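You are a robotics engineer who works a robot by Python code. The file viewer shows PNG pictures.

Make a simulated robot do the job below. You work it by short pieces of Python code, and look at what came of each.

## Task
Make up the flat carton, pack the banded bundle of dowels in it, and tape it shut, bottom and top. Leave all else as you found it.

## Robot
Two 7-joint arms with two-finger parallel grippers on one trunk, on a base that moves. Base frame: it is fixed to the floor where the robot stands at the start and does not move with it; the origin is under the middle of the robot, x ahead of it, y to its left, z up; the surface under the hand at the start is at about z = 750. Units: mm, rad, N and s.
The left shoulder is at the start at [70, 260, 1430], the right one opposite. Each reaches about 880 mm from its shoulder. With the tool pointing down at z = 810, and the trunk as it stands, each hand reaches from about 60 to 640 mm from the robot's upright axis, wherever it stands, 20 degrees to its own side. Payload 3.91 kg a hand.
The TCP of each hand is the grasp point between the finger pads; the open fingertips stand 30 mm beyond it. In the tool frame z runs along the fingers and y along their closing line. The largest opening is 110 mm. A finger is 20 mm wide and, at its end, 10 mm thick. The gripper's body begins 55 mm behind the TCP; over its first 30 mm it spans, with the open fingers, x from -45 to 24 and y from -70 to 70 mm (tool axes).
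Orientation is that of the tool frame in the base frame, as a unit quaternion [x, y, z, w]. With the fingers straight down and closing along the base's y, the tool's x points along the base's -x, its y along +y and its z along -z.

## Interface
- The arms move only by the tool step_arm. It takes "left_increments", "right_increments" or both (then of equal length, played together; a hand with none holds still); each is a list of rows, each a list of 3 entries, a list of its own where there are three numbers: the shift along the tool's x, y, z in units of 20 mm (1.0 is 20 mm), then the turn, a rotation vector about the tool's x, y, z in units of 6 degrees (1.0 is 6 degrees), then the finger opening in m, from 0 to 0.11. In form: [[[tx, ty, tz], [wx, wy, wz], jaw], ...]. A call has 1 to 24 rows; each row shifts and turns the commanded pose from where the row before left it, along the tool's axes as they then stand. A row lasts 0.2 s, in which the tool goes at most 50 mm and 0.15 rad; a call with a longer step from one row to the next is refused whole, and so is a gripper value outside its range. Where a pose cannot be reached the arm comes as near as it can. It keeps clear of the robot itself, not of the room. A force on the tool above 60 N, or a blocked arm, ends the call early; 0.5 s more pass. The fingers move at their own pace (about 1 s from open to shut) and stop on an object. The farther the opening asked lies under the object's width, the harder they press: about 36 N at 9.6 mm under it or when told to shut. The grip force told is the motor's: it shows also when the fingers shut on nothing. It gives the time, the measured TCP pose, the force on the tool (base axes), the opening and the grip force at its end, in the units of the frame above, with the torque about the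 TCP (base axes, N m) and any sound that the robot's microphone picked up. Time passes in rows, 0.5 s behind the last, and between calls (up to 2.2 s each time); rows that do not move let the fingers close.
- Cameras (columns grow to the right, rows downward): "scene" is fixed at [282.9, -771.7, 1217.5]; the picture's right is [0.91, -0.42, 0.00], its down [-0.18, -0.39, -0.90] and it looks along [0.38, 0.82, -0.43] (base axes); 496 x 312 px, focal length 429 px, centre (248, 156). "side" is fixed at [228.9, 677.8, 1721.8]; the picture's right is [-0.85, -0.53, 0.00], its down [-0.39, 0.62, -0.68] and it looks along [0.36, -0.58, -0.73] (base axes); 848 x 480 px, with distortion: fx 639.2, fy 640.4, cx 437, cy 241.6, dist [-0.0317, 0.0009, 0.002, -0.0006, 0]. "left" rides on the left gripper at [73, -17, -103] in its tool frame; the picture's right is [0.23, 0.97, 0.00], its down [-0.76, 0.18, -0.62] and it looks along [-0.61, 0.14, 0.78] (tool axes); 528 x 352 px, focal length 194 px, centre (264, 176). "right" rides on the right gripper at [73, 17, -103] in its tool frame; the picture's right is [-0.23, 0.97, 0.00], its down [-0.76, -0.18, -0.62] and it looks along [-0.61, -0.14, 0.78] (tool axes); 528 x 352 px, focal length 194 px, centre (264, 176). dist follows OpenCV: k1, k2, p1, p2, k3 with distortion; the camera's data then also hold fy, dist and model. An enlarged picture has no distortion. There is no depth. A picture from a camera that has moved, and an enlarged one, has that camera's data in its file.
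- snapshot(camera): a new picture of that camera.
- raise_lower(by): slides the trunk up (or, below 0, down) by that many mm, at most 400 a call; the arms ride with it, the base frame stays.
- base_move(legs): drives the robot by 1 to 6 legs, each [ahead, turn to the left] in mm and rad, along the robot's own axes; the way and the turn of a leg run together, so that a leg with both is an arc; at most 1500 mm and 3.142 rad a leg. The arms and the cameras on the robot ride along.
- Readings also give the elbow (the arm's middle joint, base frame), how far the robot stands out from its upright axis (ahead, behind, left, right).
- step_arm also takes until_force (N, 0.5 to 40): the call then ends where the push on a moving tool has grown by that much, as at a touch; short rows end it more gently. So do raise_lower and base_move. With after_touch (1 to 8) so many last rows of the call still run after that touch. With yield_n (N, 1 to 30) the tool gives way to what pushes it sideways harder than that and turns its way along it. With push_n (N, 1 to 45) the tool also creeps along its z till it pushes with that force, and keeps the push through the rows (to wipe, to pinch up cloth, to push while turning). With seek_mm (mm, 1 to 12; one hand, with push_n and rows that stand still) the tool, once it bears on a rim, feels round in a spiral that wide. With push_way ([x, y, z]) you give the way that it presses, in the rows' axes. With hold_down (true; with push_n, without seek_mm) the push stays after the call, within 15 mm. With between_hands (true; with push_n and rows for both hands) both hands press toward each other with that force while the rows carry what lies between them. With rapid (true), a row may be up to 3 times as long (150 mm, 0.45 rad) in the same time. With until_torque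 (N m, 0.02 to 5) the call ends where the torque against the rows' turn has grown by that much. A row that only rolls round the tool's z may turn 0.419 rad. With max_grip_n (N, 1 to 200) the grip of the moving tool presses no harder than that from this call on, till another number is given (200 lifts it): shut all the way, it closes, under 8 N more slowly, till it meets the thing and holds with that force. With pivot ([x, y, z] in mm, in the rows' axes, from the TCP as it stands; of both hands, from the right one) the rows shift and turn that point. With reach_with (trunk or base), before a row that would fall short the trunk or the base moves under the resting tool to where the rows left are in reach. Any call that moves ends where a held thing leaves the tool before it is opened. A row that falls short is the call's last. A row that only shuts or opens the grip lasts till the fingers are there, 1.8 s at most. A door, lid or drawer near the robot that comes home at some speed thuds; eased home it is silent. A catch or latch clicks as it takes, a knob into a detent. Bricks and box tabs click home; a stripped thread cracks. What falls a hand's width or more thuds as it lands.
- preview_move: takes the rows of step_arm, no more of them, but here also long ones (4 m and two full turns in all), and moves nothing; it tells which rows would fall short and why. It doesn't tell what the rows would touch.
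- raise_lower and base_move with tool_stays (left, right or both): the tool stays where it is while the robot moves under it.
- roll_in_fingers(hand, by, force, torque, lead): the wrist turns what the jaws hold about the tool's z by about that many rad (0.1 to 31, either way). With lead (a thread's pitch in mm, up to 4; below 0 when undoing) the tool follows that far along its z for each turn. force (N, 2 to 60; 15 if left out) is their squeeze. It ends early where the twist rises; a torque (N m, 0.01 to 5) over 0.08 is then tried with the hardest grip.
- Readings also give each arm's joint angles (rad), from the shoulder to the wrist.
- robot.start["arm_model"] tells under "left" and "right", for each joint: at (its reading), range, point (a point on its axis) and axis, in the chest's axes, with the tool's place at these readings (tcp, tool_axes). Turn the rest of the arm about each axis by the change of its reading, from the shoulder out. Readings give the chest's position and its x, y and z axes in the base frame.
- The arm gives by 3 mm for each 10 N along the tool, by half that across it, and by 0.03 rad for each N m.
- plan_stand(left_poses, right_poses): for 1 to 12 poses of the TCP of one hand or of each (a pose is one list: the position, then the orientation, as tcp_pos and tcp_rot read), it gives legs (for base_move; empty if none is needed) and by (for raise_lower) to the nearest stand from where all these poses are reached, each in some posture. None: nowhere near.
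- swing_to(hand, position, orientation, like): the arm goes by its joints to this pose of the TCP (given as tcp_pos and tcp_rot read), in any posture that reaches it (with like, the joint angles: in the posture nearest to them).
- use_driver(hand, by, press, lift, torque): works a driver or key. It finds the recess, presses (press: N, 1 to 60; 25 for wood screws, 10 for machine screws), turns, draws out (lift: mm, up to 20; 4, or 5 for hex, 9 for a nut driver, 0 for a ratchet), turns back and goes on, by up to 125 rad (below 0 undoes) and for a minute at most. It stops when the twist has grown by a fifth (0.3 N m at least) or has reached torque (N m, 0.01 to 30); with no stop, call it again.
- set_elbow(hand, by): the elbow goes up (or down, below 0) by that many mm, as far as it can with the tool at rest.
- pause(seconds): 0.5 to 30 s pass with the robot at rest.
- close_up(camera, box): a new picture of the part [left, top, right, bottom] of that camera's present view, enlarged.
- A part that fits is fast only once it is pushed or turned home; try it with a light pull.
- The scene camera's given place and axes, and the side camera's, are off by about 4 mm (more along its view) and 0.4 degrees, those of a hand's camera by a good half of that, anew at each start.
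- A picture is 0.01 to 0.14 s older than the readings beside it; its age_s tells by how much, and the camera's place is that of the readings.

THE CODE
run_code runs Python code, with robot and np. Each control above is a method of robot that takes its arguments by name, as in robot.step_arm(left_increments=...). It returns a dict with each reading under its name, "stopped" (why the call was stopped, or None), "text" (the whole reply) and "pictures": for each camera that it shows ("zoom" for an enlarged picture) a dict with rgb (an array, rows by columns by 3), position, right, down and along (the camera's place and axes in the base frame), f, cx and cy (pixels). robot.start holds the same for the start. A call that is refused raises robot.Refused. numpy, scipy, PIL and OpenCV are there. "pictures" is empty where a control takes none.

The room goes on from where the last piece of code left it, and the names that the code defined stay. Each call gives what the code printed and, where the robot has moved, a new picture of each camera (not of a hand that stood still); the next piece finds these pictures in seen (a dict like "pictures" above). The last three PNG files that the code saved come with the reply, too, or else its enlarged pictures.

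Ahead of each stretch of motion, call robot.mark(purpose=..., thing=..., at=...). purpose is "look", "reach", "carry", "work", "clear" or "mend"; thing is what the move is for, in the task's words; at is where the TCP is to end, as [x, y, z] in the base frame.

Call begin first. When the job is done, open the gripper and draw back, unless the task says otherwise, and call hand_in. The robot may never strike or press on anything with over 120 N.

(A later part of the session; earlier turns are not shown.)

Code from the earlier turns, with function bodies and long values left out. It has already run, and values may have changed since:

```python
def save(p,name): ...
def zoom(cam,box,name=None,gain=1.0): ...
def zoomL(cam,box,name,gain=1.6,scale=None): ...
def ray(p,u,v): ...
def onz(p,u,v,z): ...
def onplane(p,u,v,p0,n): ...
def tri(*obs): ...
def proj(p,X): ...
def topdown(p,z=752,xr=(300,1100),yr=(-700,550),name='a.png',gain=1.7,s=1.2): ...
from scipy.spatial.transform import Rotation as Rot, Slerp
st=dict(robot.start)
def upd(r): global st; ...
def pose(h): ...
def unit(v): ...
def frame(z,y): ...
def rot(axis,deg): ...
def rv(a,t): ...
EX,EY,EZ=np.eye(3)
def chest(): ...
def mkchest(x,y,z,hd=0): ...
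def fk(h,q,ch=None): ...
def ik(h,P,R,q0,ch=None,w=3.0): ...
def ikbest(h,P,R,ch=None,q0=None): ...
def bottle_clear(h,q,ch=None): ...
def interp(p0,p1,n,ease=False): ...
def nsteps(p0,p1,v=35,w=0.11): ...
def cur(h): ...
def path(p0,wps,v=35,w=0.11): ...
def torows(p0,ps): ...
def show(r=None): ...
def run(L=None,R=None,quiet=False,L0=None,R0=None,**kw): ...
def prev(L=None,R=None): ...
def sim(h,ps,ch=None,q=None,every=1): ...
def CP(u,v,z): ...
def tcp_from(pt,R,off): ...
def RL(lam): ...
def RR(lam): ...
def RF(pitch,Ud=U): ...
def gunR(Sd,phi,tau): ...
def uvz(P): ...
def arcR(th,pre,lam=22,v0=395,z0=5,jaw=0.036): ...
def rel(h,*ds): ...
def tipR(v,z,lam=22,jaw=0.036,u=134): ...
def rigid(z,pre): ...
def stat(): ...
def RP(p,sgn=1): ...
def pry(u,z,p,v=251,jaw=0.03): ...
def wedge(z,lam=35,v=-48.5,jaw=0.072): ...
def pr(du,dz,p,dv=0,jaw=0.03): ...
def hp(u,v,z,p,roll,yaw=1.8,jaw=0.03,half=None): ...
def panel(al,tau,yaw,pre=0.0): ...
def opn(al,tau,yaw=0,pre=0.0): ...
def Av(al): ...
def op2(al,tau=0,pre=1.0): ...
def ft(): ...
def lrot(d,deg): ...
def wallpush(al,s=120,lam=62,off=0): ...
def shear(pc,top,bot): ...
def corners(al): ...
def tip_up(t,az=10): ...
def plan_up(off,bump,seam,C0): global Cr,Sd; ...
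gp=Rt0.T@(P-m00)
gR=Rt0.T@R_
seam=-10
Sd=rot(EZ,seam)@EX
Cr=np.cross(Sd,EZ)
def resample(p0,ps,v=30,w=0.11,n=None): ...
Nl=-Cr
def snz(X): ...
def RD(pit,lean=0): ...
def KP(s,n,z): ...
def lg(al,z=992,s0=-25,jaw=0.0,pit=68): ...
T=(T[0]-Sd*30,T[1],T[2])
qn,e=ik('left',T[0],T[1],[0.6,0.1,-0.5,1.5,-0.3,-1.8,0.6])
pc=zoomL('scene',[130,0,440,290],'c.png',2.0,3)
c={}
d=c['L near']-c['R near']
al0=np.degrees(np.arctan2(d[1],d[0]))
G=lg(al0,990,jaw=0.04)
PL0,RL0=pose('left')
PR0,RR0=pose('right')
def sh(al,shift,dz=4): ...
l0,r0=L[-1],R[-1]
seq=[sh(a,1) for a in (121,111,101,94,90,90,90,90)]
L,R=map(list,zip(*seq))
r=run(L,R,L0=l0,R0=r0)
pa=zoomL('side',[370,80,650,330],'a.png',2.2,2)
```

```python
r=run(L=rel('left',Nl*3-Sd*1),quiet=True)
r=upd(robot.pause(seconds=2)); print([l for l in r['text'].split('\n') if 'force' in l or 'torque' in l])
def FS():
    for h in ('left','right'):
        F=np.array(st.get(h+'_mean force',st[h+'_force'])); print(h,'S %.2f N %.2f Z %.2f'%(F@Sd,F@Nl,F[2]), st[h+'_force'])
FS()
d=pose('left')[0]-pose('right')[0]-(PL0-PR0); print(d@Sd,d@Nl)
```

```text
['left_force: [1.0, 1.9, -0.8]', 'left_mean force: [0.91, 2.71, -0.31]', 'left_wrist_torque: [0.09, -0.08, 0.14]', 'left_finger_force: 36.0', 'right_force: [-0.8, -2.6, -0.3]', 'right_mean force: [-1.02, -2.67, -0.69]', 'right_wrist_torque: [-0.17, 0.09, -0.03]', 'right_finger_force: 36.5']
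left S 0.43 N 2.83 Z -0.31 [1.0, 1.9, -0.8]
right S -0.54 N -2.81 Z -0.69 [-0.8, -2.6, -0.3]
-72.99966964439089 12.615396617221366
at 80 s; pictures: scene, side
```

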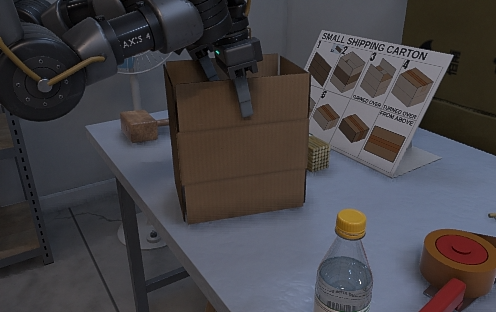

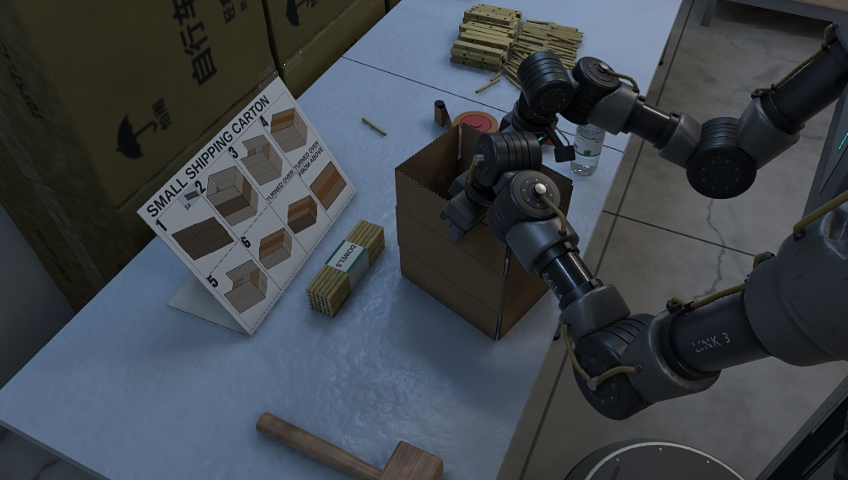

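```python
PR0,RR0=pose('right'); PL0,RL0=pose('left'); M=PR0-(RR0@gR.T)@gp
Cc=np.array([M[0],M[1],0])+Nl*86.5; print('centre',Cc)
def KP(s,n,z): return Cc+Sd*s+Nl*n+EZ*z
def tipat(X,R_,jaw): return (tcp_from(X,R_,[0,0,30]),R_,jaw)
def flap_tip(hinge,inward,phi,r,R_,jaw,off=0.0,hy=0):
    f=np.radians(phi); d=np.cos(f)*EZ+np.sin(f)*inward; no=-np.cos(f)*inward+np.sin(f)*EZ
    return tipat(hinge+r*d+no*(1.5+off+9.5*abs(R_[:,0]@no)+hy*abs(R_[:,1]@no)),R_,jaw)
def shortR(phi,r=62,off=0,zh=933): return flap_tip(KP(120,0,zh),-Sd,phi,r,RD(82),0.10,off)
def shortL(phi,r=62,off=0,zh=933): return flap_tip(KP(-120,0,zh),Sd,phi,r,RD(42),0.10,off)
R=[(PR0-EZ*5,RR0,0),(PR0-EZ*5,RR0,0.03),(PR0-EZ*4,RR0,0.03)]
L=[(PL0-EZ*4.5+Nl*2,RL0,0),(PL0-EZ*4.5+Nl*2,RL0,0.03),(PL0-EZ*4+Nl*2,RL0,0.03)]
R2=resample(R[-1],[(PR0+EZ*76,RR0,0.03),tipat(KP(70,-45,1042),RD(80),0.10),tipat(KP(150,0,1038),RD(82),0.10)],n=9)
L2=resample(L[-1],[(PL0+EZ*76-Sd*25,RL0,0.03),tipat(KP(-90,50,1045),RD(55),0.10),tipat(KP(-150,0,1038),RD(42),0.10)],n=9)
fold=[(shortL(p),shortR(p)) for p in (0,30,60,92)]
prev(L+L2+[f[0] for f in fold],R+R2+[f[1] for f in fold])
```

```text
centre [583.7 -38.1   0. ]
every row is in reach
at 80 s; pictures: scene, side
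```

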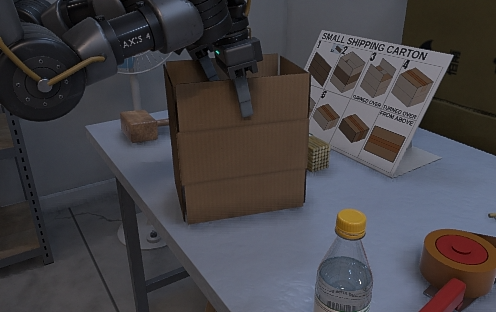

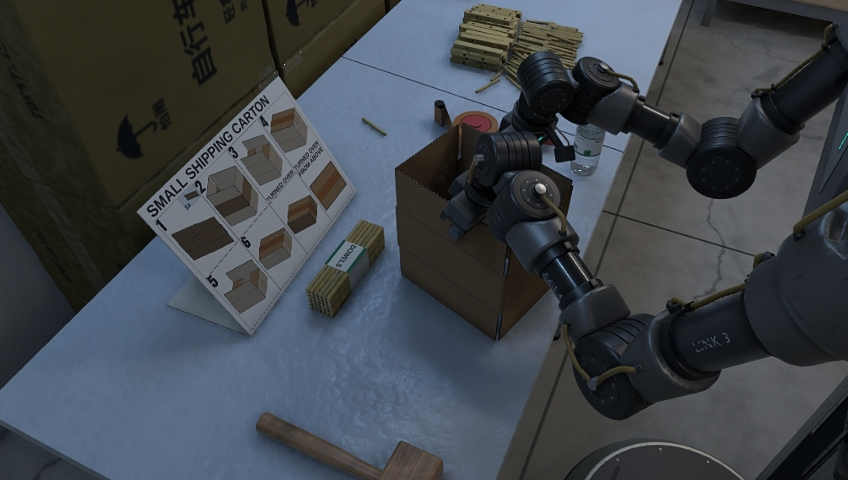

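```python
robot.mark(purpose='carry',thing='carton',at=R[0][0].tolist())
r=run(L[:2],R[:2],quiet=True)
robot.mark(purpose='reach',thing='short bottom flaps of the carton',at=shortR(0)[0].tolist())
r=run([L[2]]+L2,[R[2]]+R2)
pa=zoomL('side',[370,80,650,350],'a.png',2.2,2)
pc=zoomL('scene',[130,0,440,290],'c.png',2.0,3)
```

```text
left [ 413.8   -4.9 1055.9] z [0.73, -0.13, -0.67] y [0.17, 0.98, 0.0] F [-0.2  0.1  0.1] T [0.03, 0.03, 0.01] gap 100.5 0.1 q [0.67, 0.22, -1.46, 2.13, -0.58, -1.79, 1.89]
right [ 727.6  -64.3 1066.8] z [0.13, -0.02, -0.99] y [0.18, 0.98, 0.0] F [ 0.  -0.6  1.2] T [0.03, 0.05, 0.01] gap 100.0 0.1 q [0.97, -0.23, -0.23, 0.71, -0.09, -1.58, 0.59]
t 84.5 chest [  20.    -0.5 1429. ] stopped: None
  > left joints allow a turn about the tool's z of: [1.571, -1.222]
  > right joints allow a turn about the tool's z of: [3.316, -4.363]
at 84 s; pictures: scene, right, left, side, a.png, c.png
```

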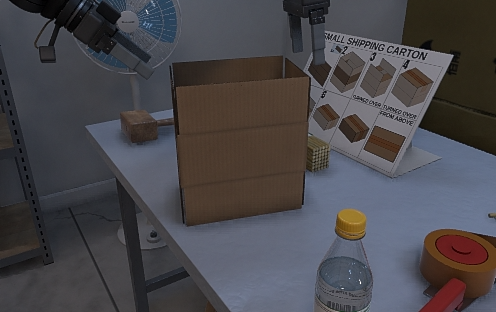

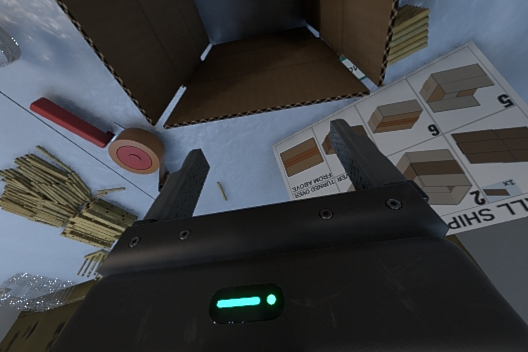

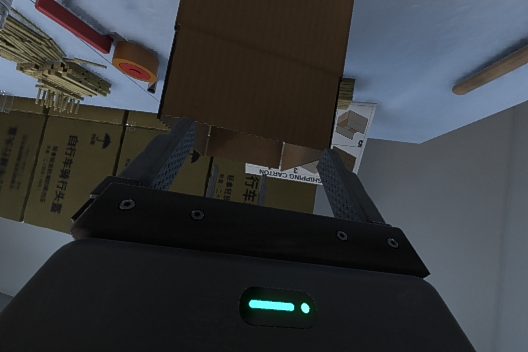

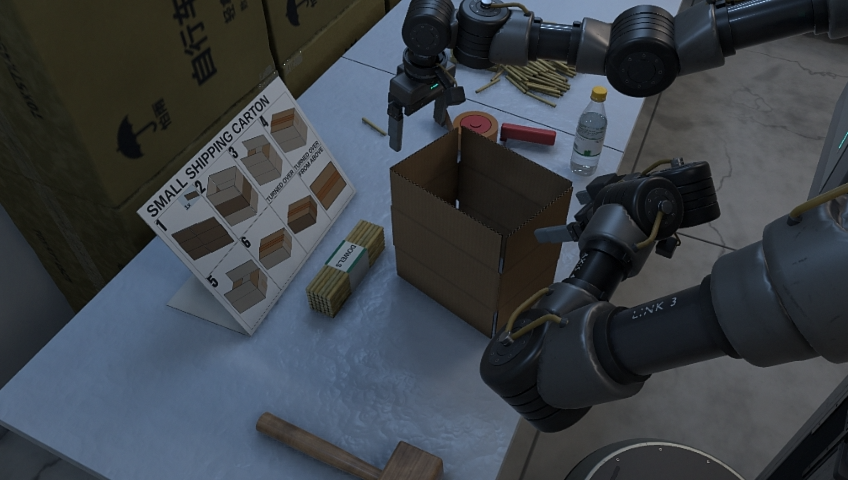

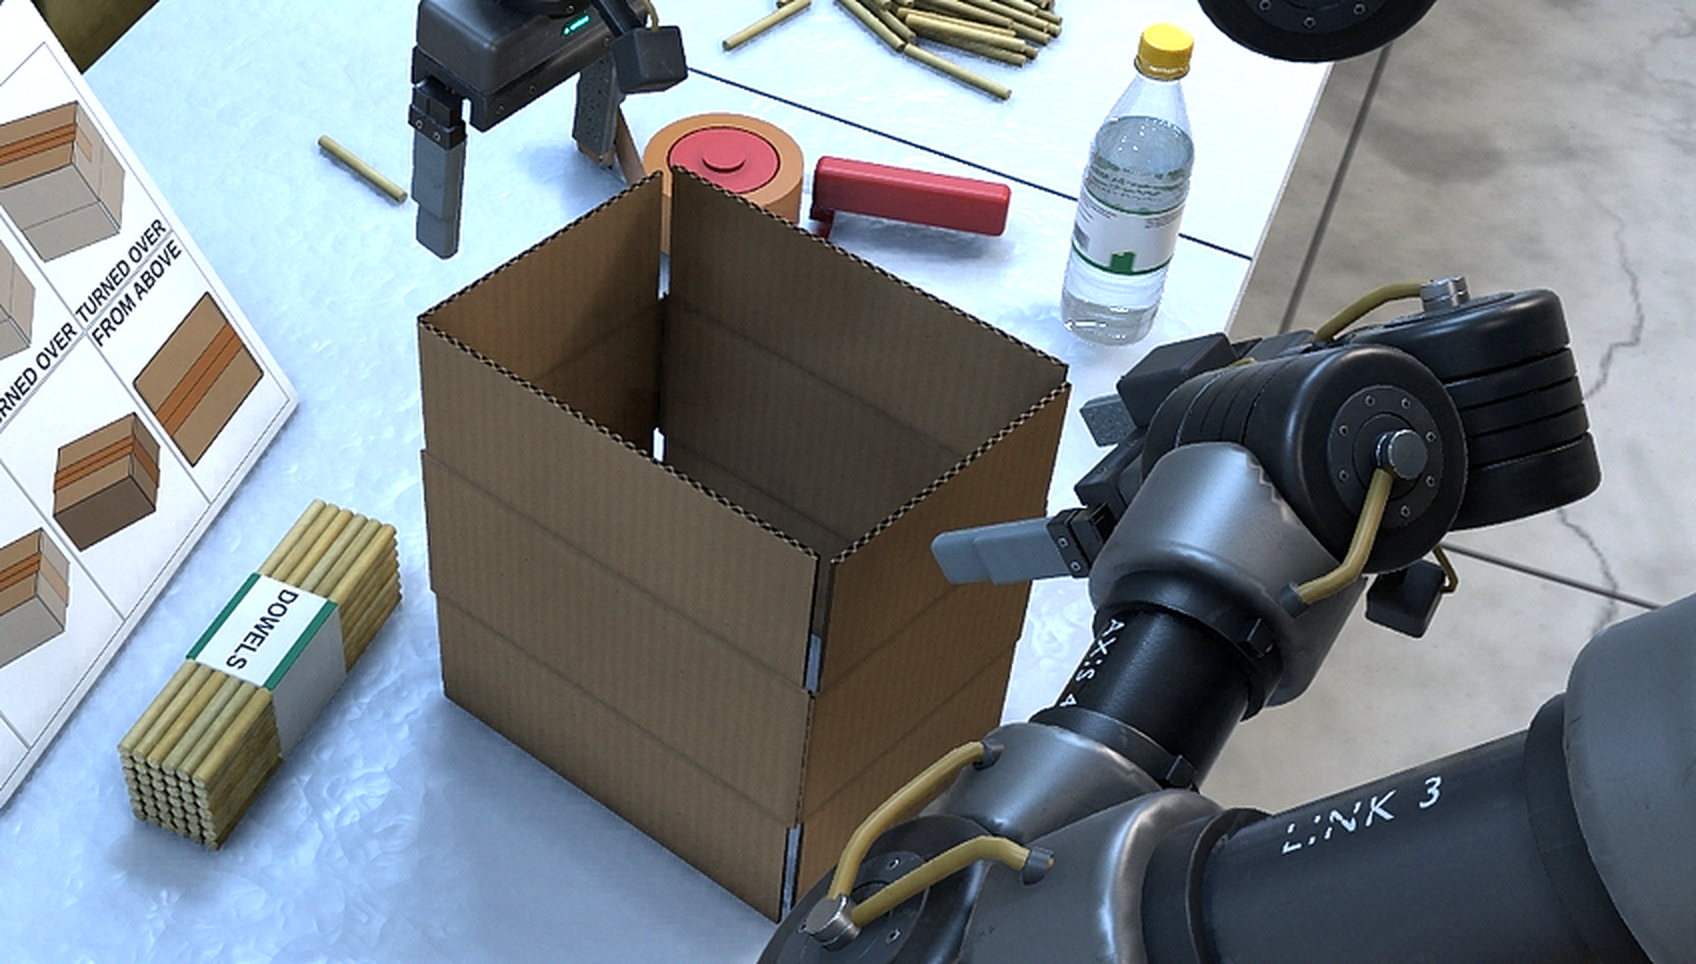

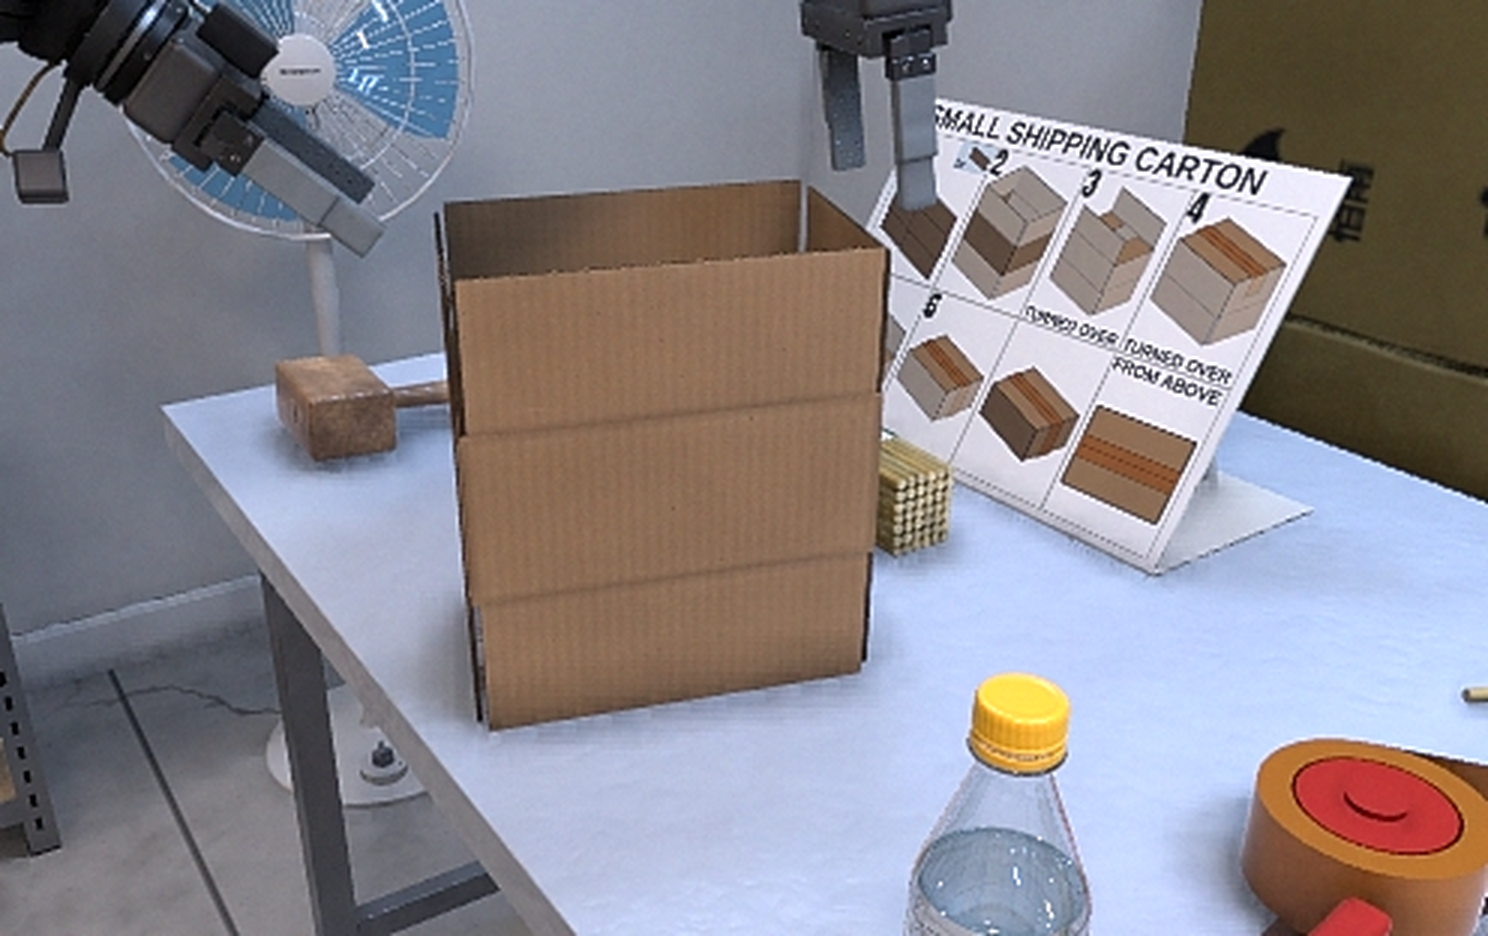

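```python
def snz(X): d=np.array(X)-Cc; return np.array([d@Sd,d@Nl,X[2]])
for n,a,b in [('L far',(799,181),(419,319)),('L near',(444,203),(818,556)),('R near',(458,281),(1067,366)),('R far',(884,248),(673,167)),('wL far',None,(423,450))]:
    if a: x,e=tri((pc,*a),(pa,*b)); print(n,snz(x),e)
print('bottom',snz(onz(pc,491,728,750)),snz(onz(pc,860,671,750)),snz(onz(pa,446,695,750)),snz(onz(pa,781,922,750)))
for h,y,a,b in [('right',55,(848,166),(438,251)),('right',-55,(918,208),(596,155)),('left',55,(366,189),(941,558)),('left',-55,(373,242),(1088,426))]:
    p,R_=pose(h); x,e=tri((pc,*a),(pa,*b)); print(h,x-(p+R_@[0,y,30]),e)
```

```text
L far [ 132.8   83.7 1021.5] [2.8, 2.8]
L near [ -99.5   77.7 1020.3] [0.4, 0.4]
R near [-110.   -95.6 1020.9] [0.1, 0.1]
R far [ 122.2  -87.9 1021.2] [1.7, 1.7]
bottom [-109.5  -91.5  750. ] [122.4 -88.  750. ] [134.   83.7 750. ] [-100.8   78.   750. ]
right [ 1.4 -2.9 -2.1] [0.7, 0.7]
right [ 0.4 -4.  -4.1] [1.0, 1.0]
left [ 4.2 -2.3 -0.2] [0.1, 0.1]
left [ 3.  -3.5 -2.5] [1.2, 1.2]
at 84 s; pictures: none, as the robot has not moved
```

```python
CAMOFF=np.array([3,-3,-1.5])
Cc=Cc+Sd*8-Nl*3
def setseam(a):
    global seam,Sd,Cr,Nl
    seam=a; Sd=rot(EZ,a)@EX; Cr=np.cross(Sd,EZ); Nl=-Cr
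setseam(-8.7)
L=interp(cur('left'),shortL(0,66,14),2)+[shortL(0,66,5),shortL(0,66,0)]+[shortL(p,66) for p in (6,14,24,35)]
R=interp(cur('right'),shortR(0,66,14),2)+[shortR(0,66,7),shortR(0,66,2)]+[shortR(p,66) for p in (6,14,24,35)]
robot.mark(purpose='work',thing='short bottom flaps of the carton',at=shortR(92)[0].tolist())
r=run(L,R)
pa=zoomL('side',[370,80,650,350],'a.png',2.2,2)
pc=zoomL('scene',[130,0,440,290],'c.png',2.0,2)
```

```text
left [ 484.   -29.7 1009.9] z [0.73, -0.12, -0.67] y [0.16, 0.99, -0.0] F [-4.8 -0.5  1.1] T [0.02, 0.05, 0.08] gap 100.5 0.1 q [0.87, 0.16, -1.61, 1.81, -0.6, -1.53, 2.1]
right [ 674.3  -56.  1024. ] z [0.15, -0.02, -0.99] y [0.15, 0.99, 0.0] F [ 3.3 -0.2  1.7] T [0.05, -0.09, -0.03] gap 100.0 0.0 q [0.75, -0.21, -0.31, 1.01, -0.09, -1.65, 0.61]
t 86.5 chest [  17.8   -1.2 1429.5] stopped: None
  > left joints allow a turn about the tool's z of: [5.934, -2.618]
  > right joints allow a turn about the tool's z of: [1.92, -6.109]
at 86 s; pictures: scene, right, left, side, a.png, c.png
```

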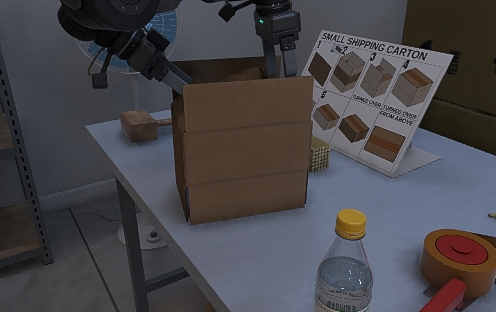

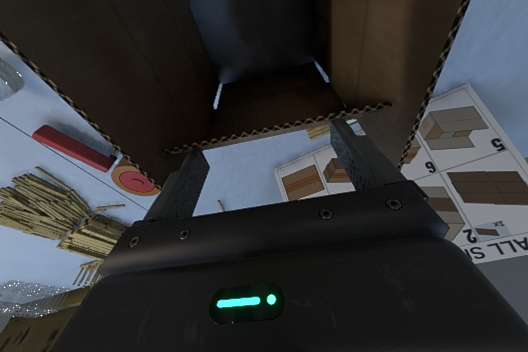

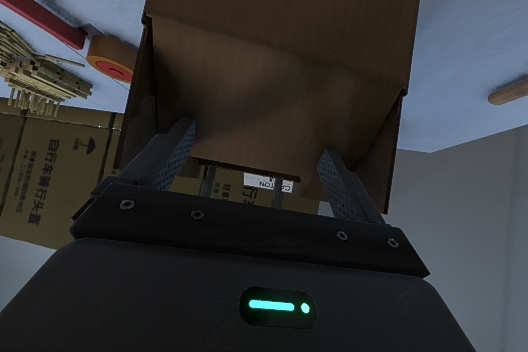

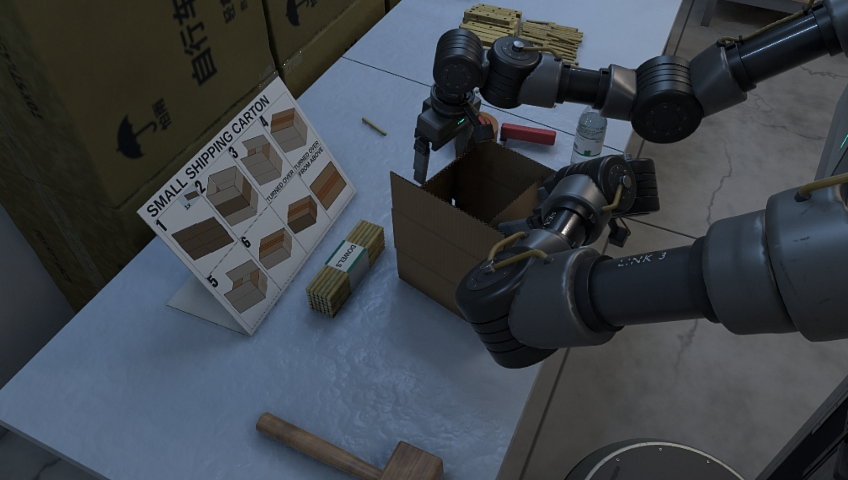

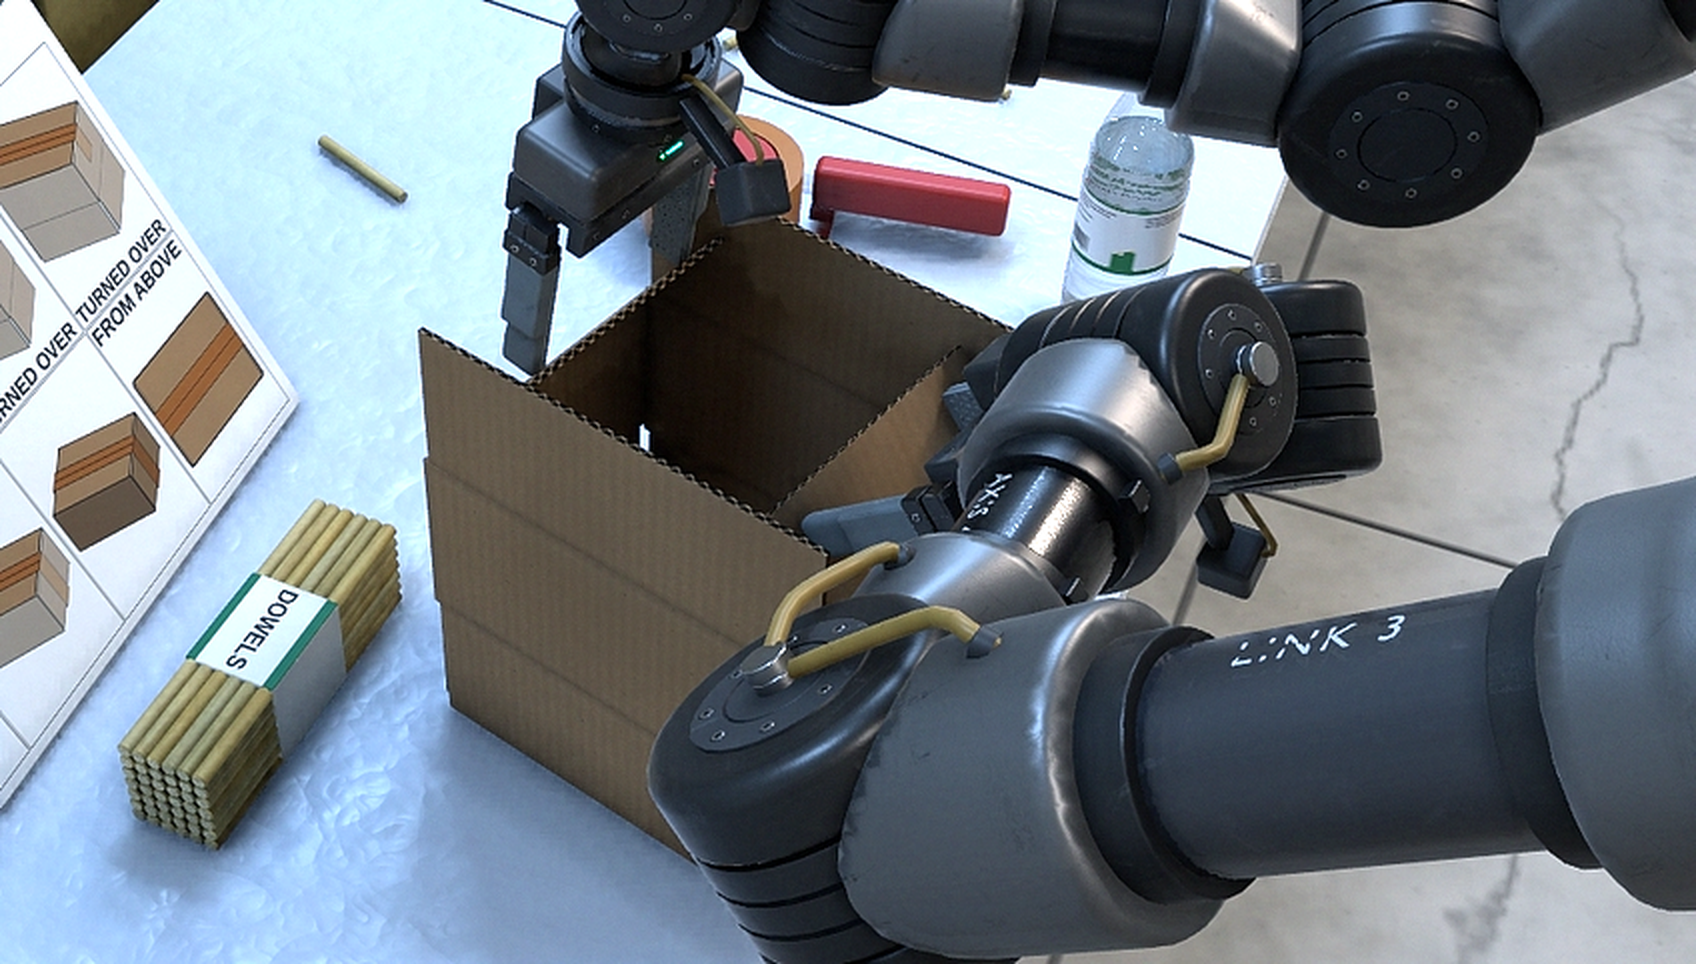

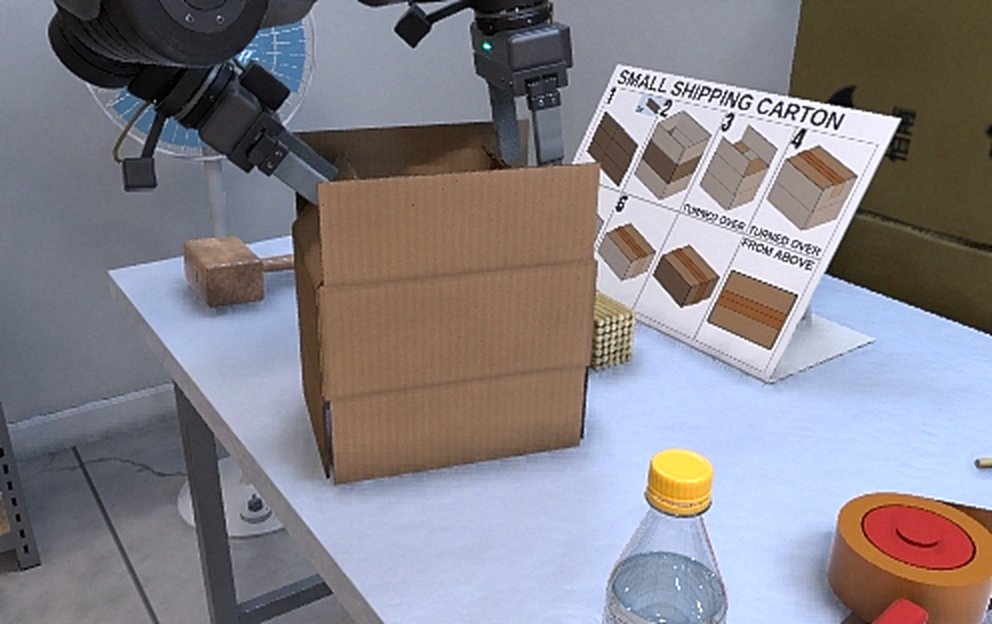

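```python
l0,r0=L[-1],R[-1]
ph=(47,60,73,86,98,108,115,115)
L=[shortL(p,64) for p in ph]; R=[shortR(p,64) for p in ph]
prev(L,R)
r=run(L,R,L0=l0,R0=r0)
pc=zoomL('scene',[130,0,440,290],'c.png',2.0,2)
```

```text
every row is in reach
left [511.4 -34.4 936.1] z [0.74, -0.11, -0.67] y [0.15, 0.99, 0.0] F [ 0.9 -0.1  2.9] T [0.05, -0.07, -0.06] gap 100.5 0.0 q [1.02, 0.04, -2.0, 1.53, -0.37, -1.29, 2.27]
right [644.7 -50.6 941.3] z [0.14, -0.02, -0.99] y [0.15, 0.99, -0.0] F [-1.7  1.   3.5] T [-0.12, 0.01, -0.04] gap 99.9 0.2 q [0.65, -0.19, -0.38, 0.92, -0.06, -1.47, 0.64]
t 88.4 chest [  17.8   -1.  1429.5] stopped: None
  > left joints allow a turn about the tool's z of: [6.283, -2.967]
  > right joints allow a turn about the tool's z of: [0.873, -5.934]
at 88 s; pictures: scene, right, left, side, c.png
```

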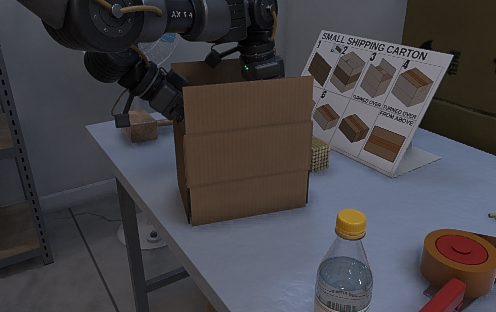

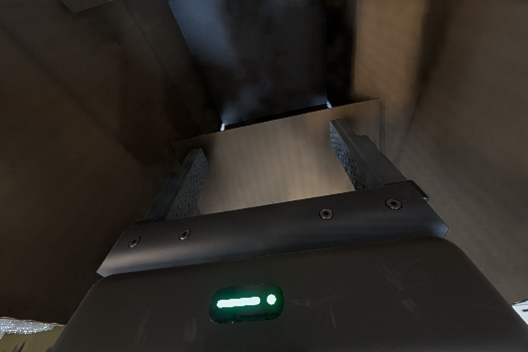

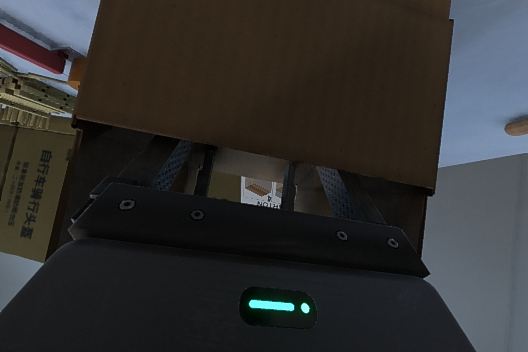

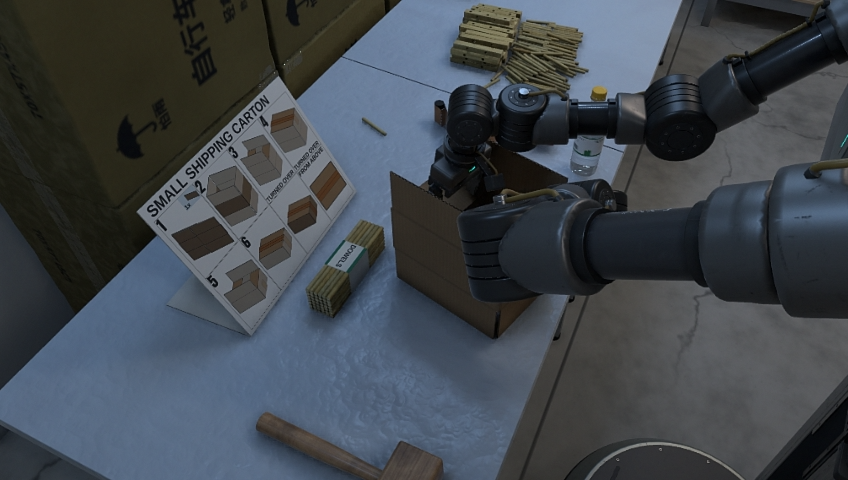

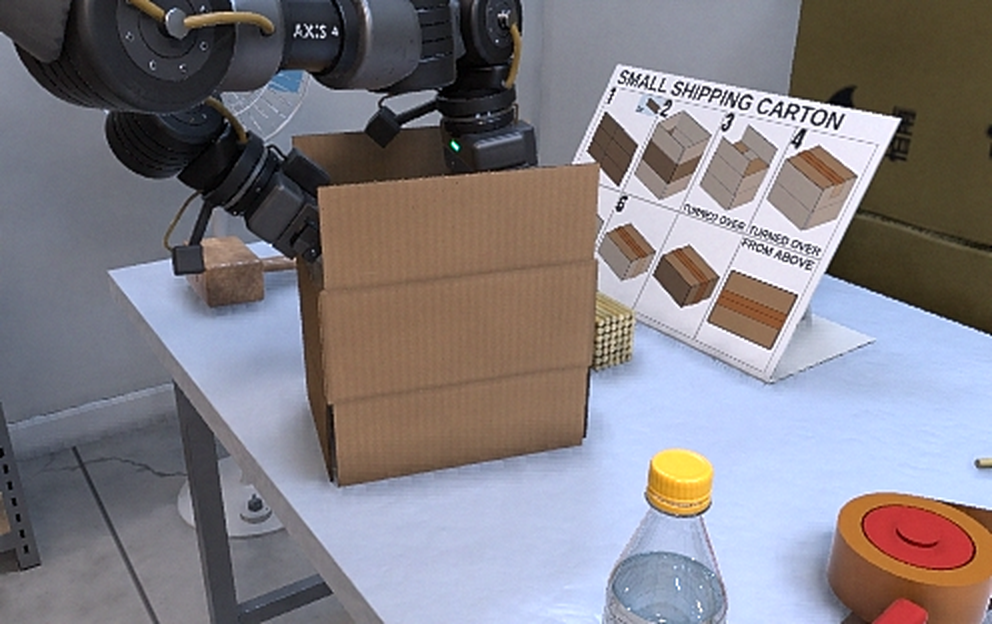

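```python
def RS(side,lean,pit=10):
    l=np.radians(lean); z=-side*Nl*np.sin(l)-EZ*np.cos(l); return frame(z,side*Sd)
def longT(side,phi,r=58,off=0,zh=936,lean=35,s=0): return flap_tip(KP(s,side*86,zh),-side*Nl,phi,r,RS(side,lean),0.09,off)
l0,r0=L[-1],R[-1]
def midR(a,b,t): return a@Rot.from_rotvec(Rot.from_matrix(a.T@b).as_rotvec()*t).as_matrix()
Lw=[shortL(90,64),tipat(KP(-85,0,985),RD(42),0.09),tipat(KP(-90,5,1045),RD(46),0.09),tipat(KP(-50,85,1062),midR(RD(46),RS(1,35),.55),0.09),tipat(KP(0,120,1045),RS(1,35),0.09),longT(1,0,58,18)]
Rw=[shortR(90,64),tipat(KP(70,0,985),RD(82),0.09),tipat(KP(75,-5,1042),RD(82),0.09),tipat(KP(40,-85,1052),midR(RD(82),RS(-1,35),.55),0.09),tipat(KP(0,-120,1042),RS(-1,35),0.09),longT(-1,0,58,18)]
def legs(p0,wps,ns):
    out=[]
    for p,n in zip(wps,ns): out+=interp(p0,p,n); p0=p
    return out
ns=[1,2,2,8,6,2]
L=legs(l0,Lw,ns); R=legs(r0,Rw,ns)
def chk(p0,ps):
    rows=torows(p0,ps); print('max step %.0f mm %.3f rad'%(max(np.linalg.norm(r[0])*20 for r in rows),max(np.linalg.norm(r[1])*np.radians(6) for r in rows)))
chk(l0,L); chk(r0,R)
prev(L+[longT(1,p) for p in (30,60,90)],R+[longT(-1,p) for p in (30,60,90)])
```

```text
max step 31 mm 0.118 rad
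max step 29 mm 0.122 rad
left hand would fall short: row 9, 10, 11, 12, 13, 14, 15, 16, 17, 18, 19, 20, 21, 22, 23, 24 (row 9: the arm would meet the robot's body; short by 6.0 mm and 0.052 rad; another posture of the arm reaches the last pose; with reach_with the robot looks for a place from which the rows are in reach)
at 88 s; pictures: scene, side
```

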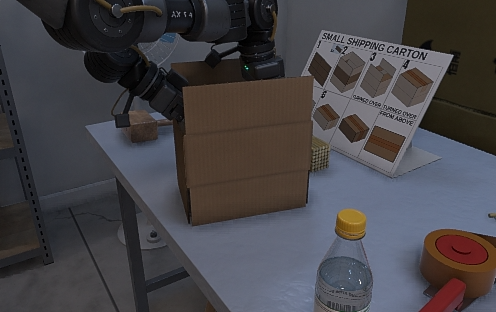

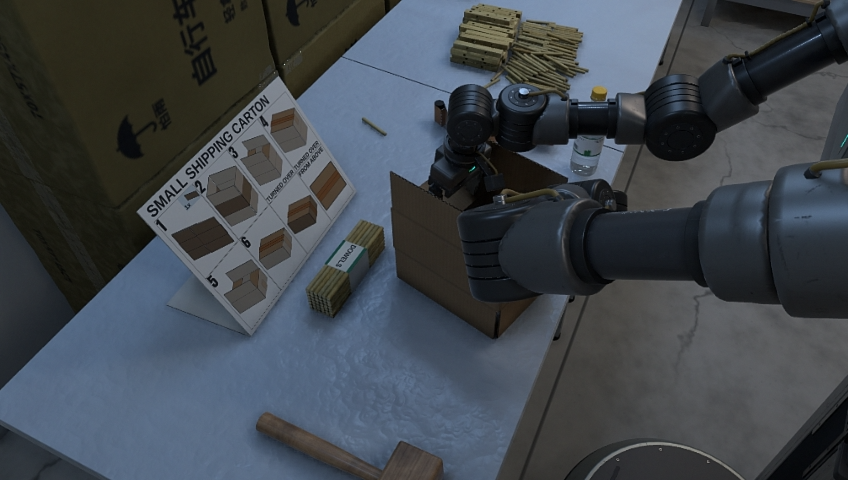

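```python
sim('left',L,every=3)
for lean in (35,45,55):
  for pit in (42,30):
    Lw=[shortL(90,64),tipat(KP(-85,0,985),RD(42),0.09),tipat(KP(-90,5,1045),RD(pit),0.09),tipat(KP(-50,85,1062),midR(RD(pit),RS(1,lean),.55),0.09),tipat(KP(0,120,1045),RS(1,lean),0.09),longT(1,0,58,18,lean=lean)]
    L=legs(l0,Lw,ns); print(lean,pit,end=': '); prev(L+[longT(1,p,lean=lean) for p in (30,60,90)],R+[longT(-1,p) for p in (30,60,90)])
```

```text
l 0 [513.7 -30.6 961.6] err 0.0 [1.01, 0.09, -1.88, 1.61, -0.46, -1.34, 2.24] elb [ 403.   265.2 1218.9] bottle 352
l 3 [ 483.6  -23.5 1035.8] err 0.1 [0.73, 0.18, -1.37, 1.89, -0.61, -1.59, 1.87] elb [ 342.5  297.1 1151.1] bottle 387
l 6 [ 497.7    0.6 1071.3] err 0.1 [0.41, 0.14, -0.8, 2.01, -0.71, -1.51, 1.22] elb [ 257.7  290.1 1091.8] bottle 431
l 9 [ 520.8   32.7 1078.3] err 1.1 [0.07, -0.37, -0.18, 2.02, 0.02, -1.53, -0.62] elb [ 143.8  116.7 1082.3] bottle 479
l 12 [ 543.9   64.8 1085.3] err 0.0 [0.28, -0.37, -0.1, 1.91, 0.72, -1.83, -1.56] elb [ 215.3  119.1 1100.8] bottle 529
l 15 [ 577.9   79.  1077.4] err 3.9 [0.47, -0.37, 0.09, 1.63, 0.64, -1.98, -1.9] elb [ 276.1  124.8 1129. ] bottle 543
l 16 [ 589.2   83.7 1074.8] err 11.6 [0.54, -0.37, 0.15, 1.52, 0.57, -1.98, -1.98] elb [ 295.3  126.6 1141.1] bottle 545
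l 17 [ 600.5   88.4 1072.2] err 15.9 [0.61, -0.37, 0.24, 1.39, 0.45, -1.98, -2.01] elb [ 315.4  129.1 1155.5] bottle 548
l 18 [ 611.8   93.2 1069.6] err 17.1 [0.68, -0.37, 0.35, 1.27, 0.23, -1.98, -1.97] elb [ 335.2  132.3 1171.7] bottle 553
l 20 [ 610.8   86.5 1018.6] err 0.0 [0.64, -0.37, 0.37, 1.21, 0.25, -1.91, -2.03] elb [ 324.3  132.9 1161.4] bottle 539
35 42: every row is in reach
35 30: every row is in reach
45 42: every row is in reach
45 30: every row is in reach
55 42: every row is in reach
55 30: every row is in reach
at 88 s; pictures: scene, side
```

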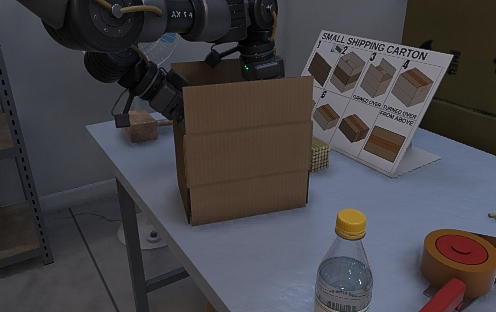

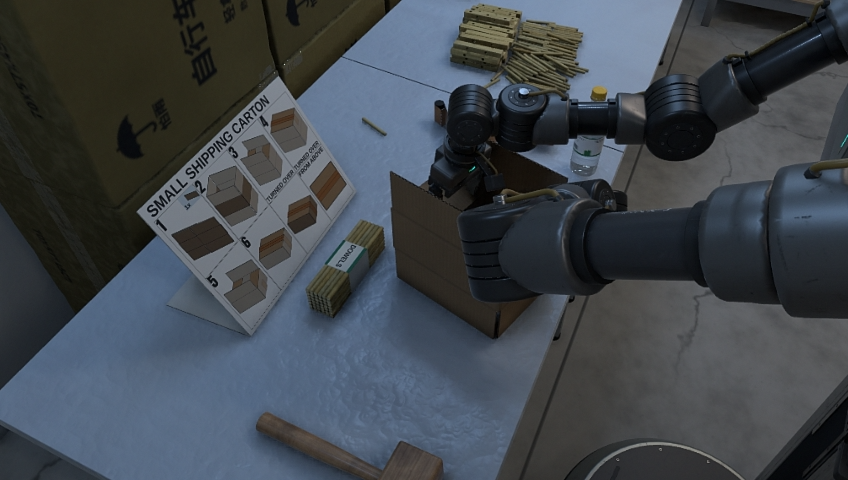

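```python
LEAN={1:45,-1:40}
def longT(side,phi,r=58,off=0,zh=936,s=0): return flap_tip(KP(s,side*86,zh),-side*Nl,phi,r,RS(side,LEAN[side]),0.09,off)
Lw=[shortL(90,64),tipat(KP(-85,0,985),RD(42),0.09),tipat(KP(-90,5,1045),RD(30),0.09),tipat(KP(-50,85,1065),midR(RD(30),RS(1,45),.55),0.09),tipat(KP(0,120,1040),RS(1,45),0.09)]
Rw=[shortR(90,64),tipat(KP(70,0,985),RD(82),0.09),tipat(KP(75,-5,1042),RD(82),0.09),tipat(KP(40,-85,1052),midR(RD(82),RS(-1,40),.55),0.09),tipat(KP(0,-120,1040),RS(-1,40),0.09)]
L=legs(l0,Lw,ns); R=legs(r0,Rw,ns); chk(l0,L); chk(r0,R)
prev(L+[longT(1,p) for p in (0,30,60,90)],R+[longT(-1,p) for p in (0,30,60,90)])
robot.mark(purpose='reach',thing='long bottom flaps of the carton',at=longT(-1,0)[0].tolist())
r=run(L,R,L0=l0,R0=r0)
pa=zoomL('side',[370,80,650,350],'a.png',2.2,2)
pc=zoomL('scene',[130,0,440,290],'c.png',2.0,3)
```

```text
max step 28 mm 0.119 rad
max step 29 mm 0.124 rad
every row is in reach
left [ 614.6   93.9 1060.9] z [-0.11, -0.7, -0.7] y [0.99, -0.16, 0.0] F [-0.2  0.2 -0.7] T [0.0, 0.02, -0.03] gap 90.1 0.2 q [1.12, 0.35, -1.14, 0.98, -1.27, 0.25, 0.34]
right [ 570.3 -183.  1063.1] z [0.1, 0.64, -0.76] y [-0.99, 0.15, -0.0] F [-0.3 -0.7 -1. ] T [-0.01, -0.02, 0.0] gap 90.4 0.0 q [1.18, 0.76, -1.49, 1.6, -0.82, 0.14, 0.92]
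t 97.5 chest [  19.6    0.  1430.5] stopped: None
  > left joints allow a turn about the tool's z of: [4.189, -2.793]
  > right joints allow a turn about the tool's z of: [2.269, -4.189]
at 98 s; pictures: scene, right, left, side, a.png, c.png
```

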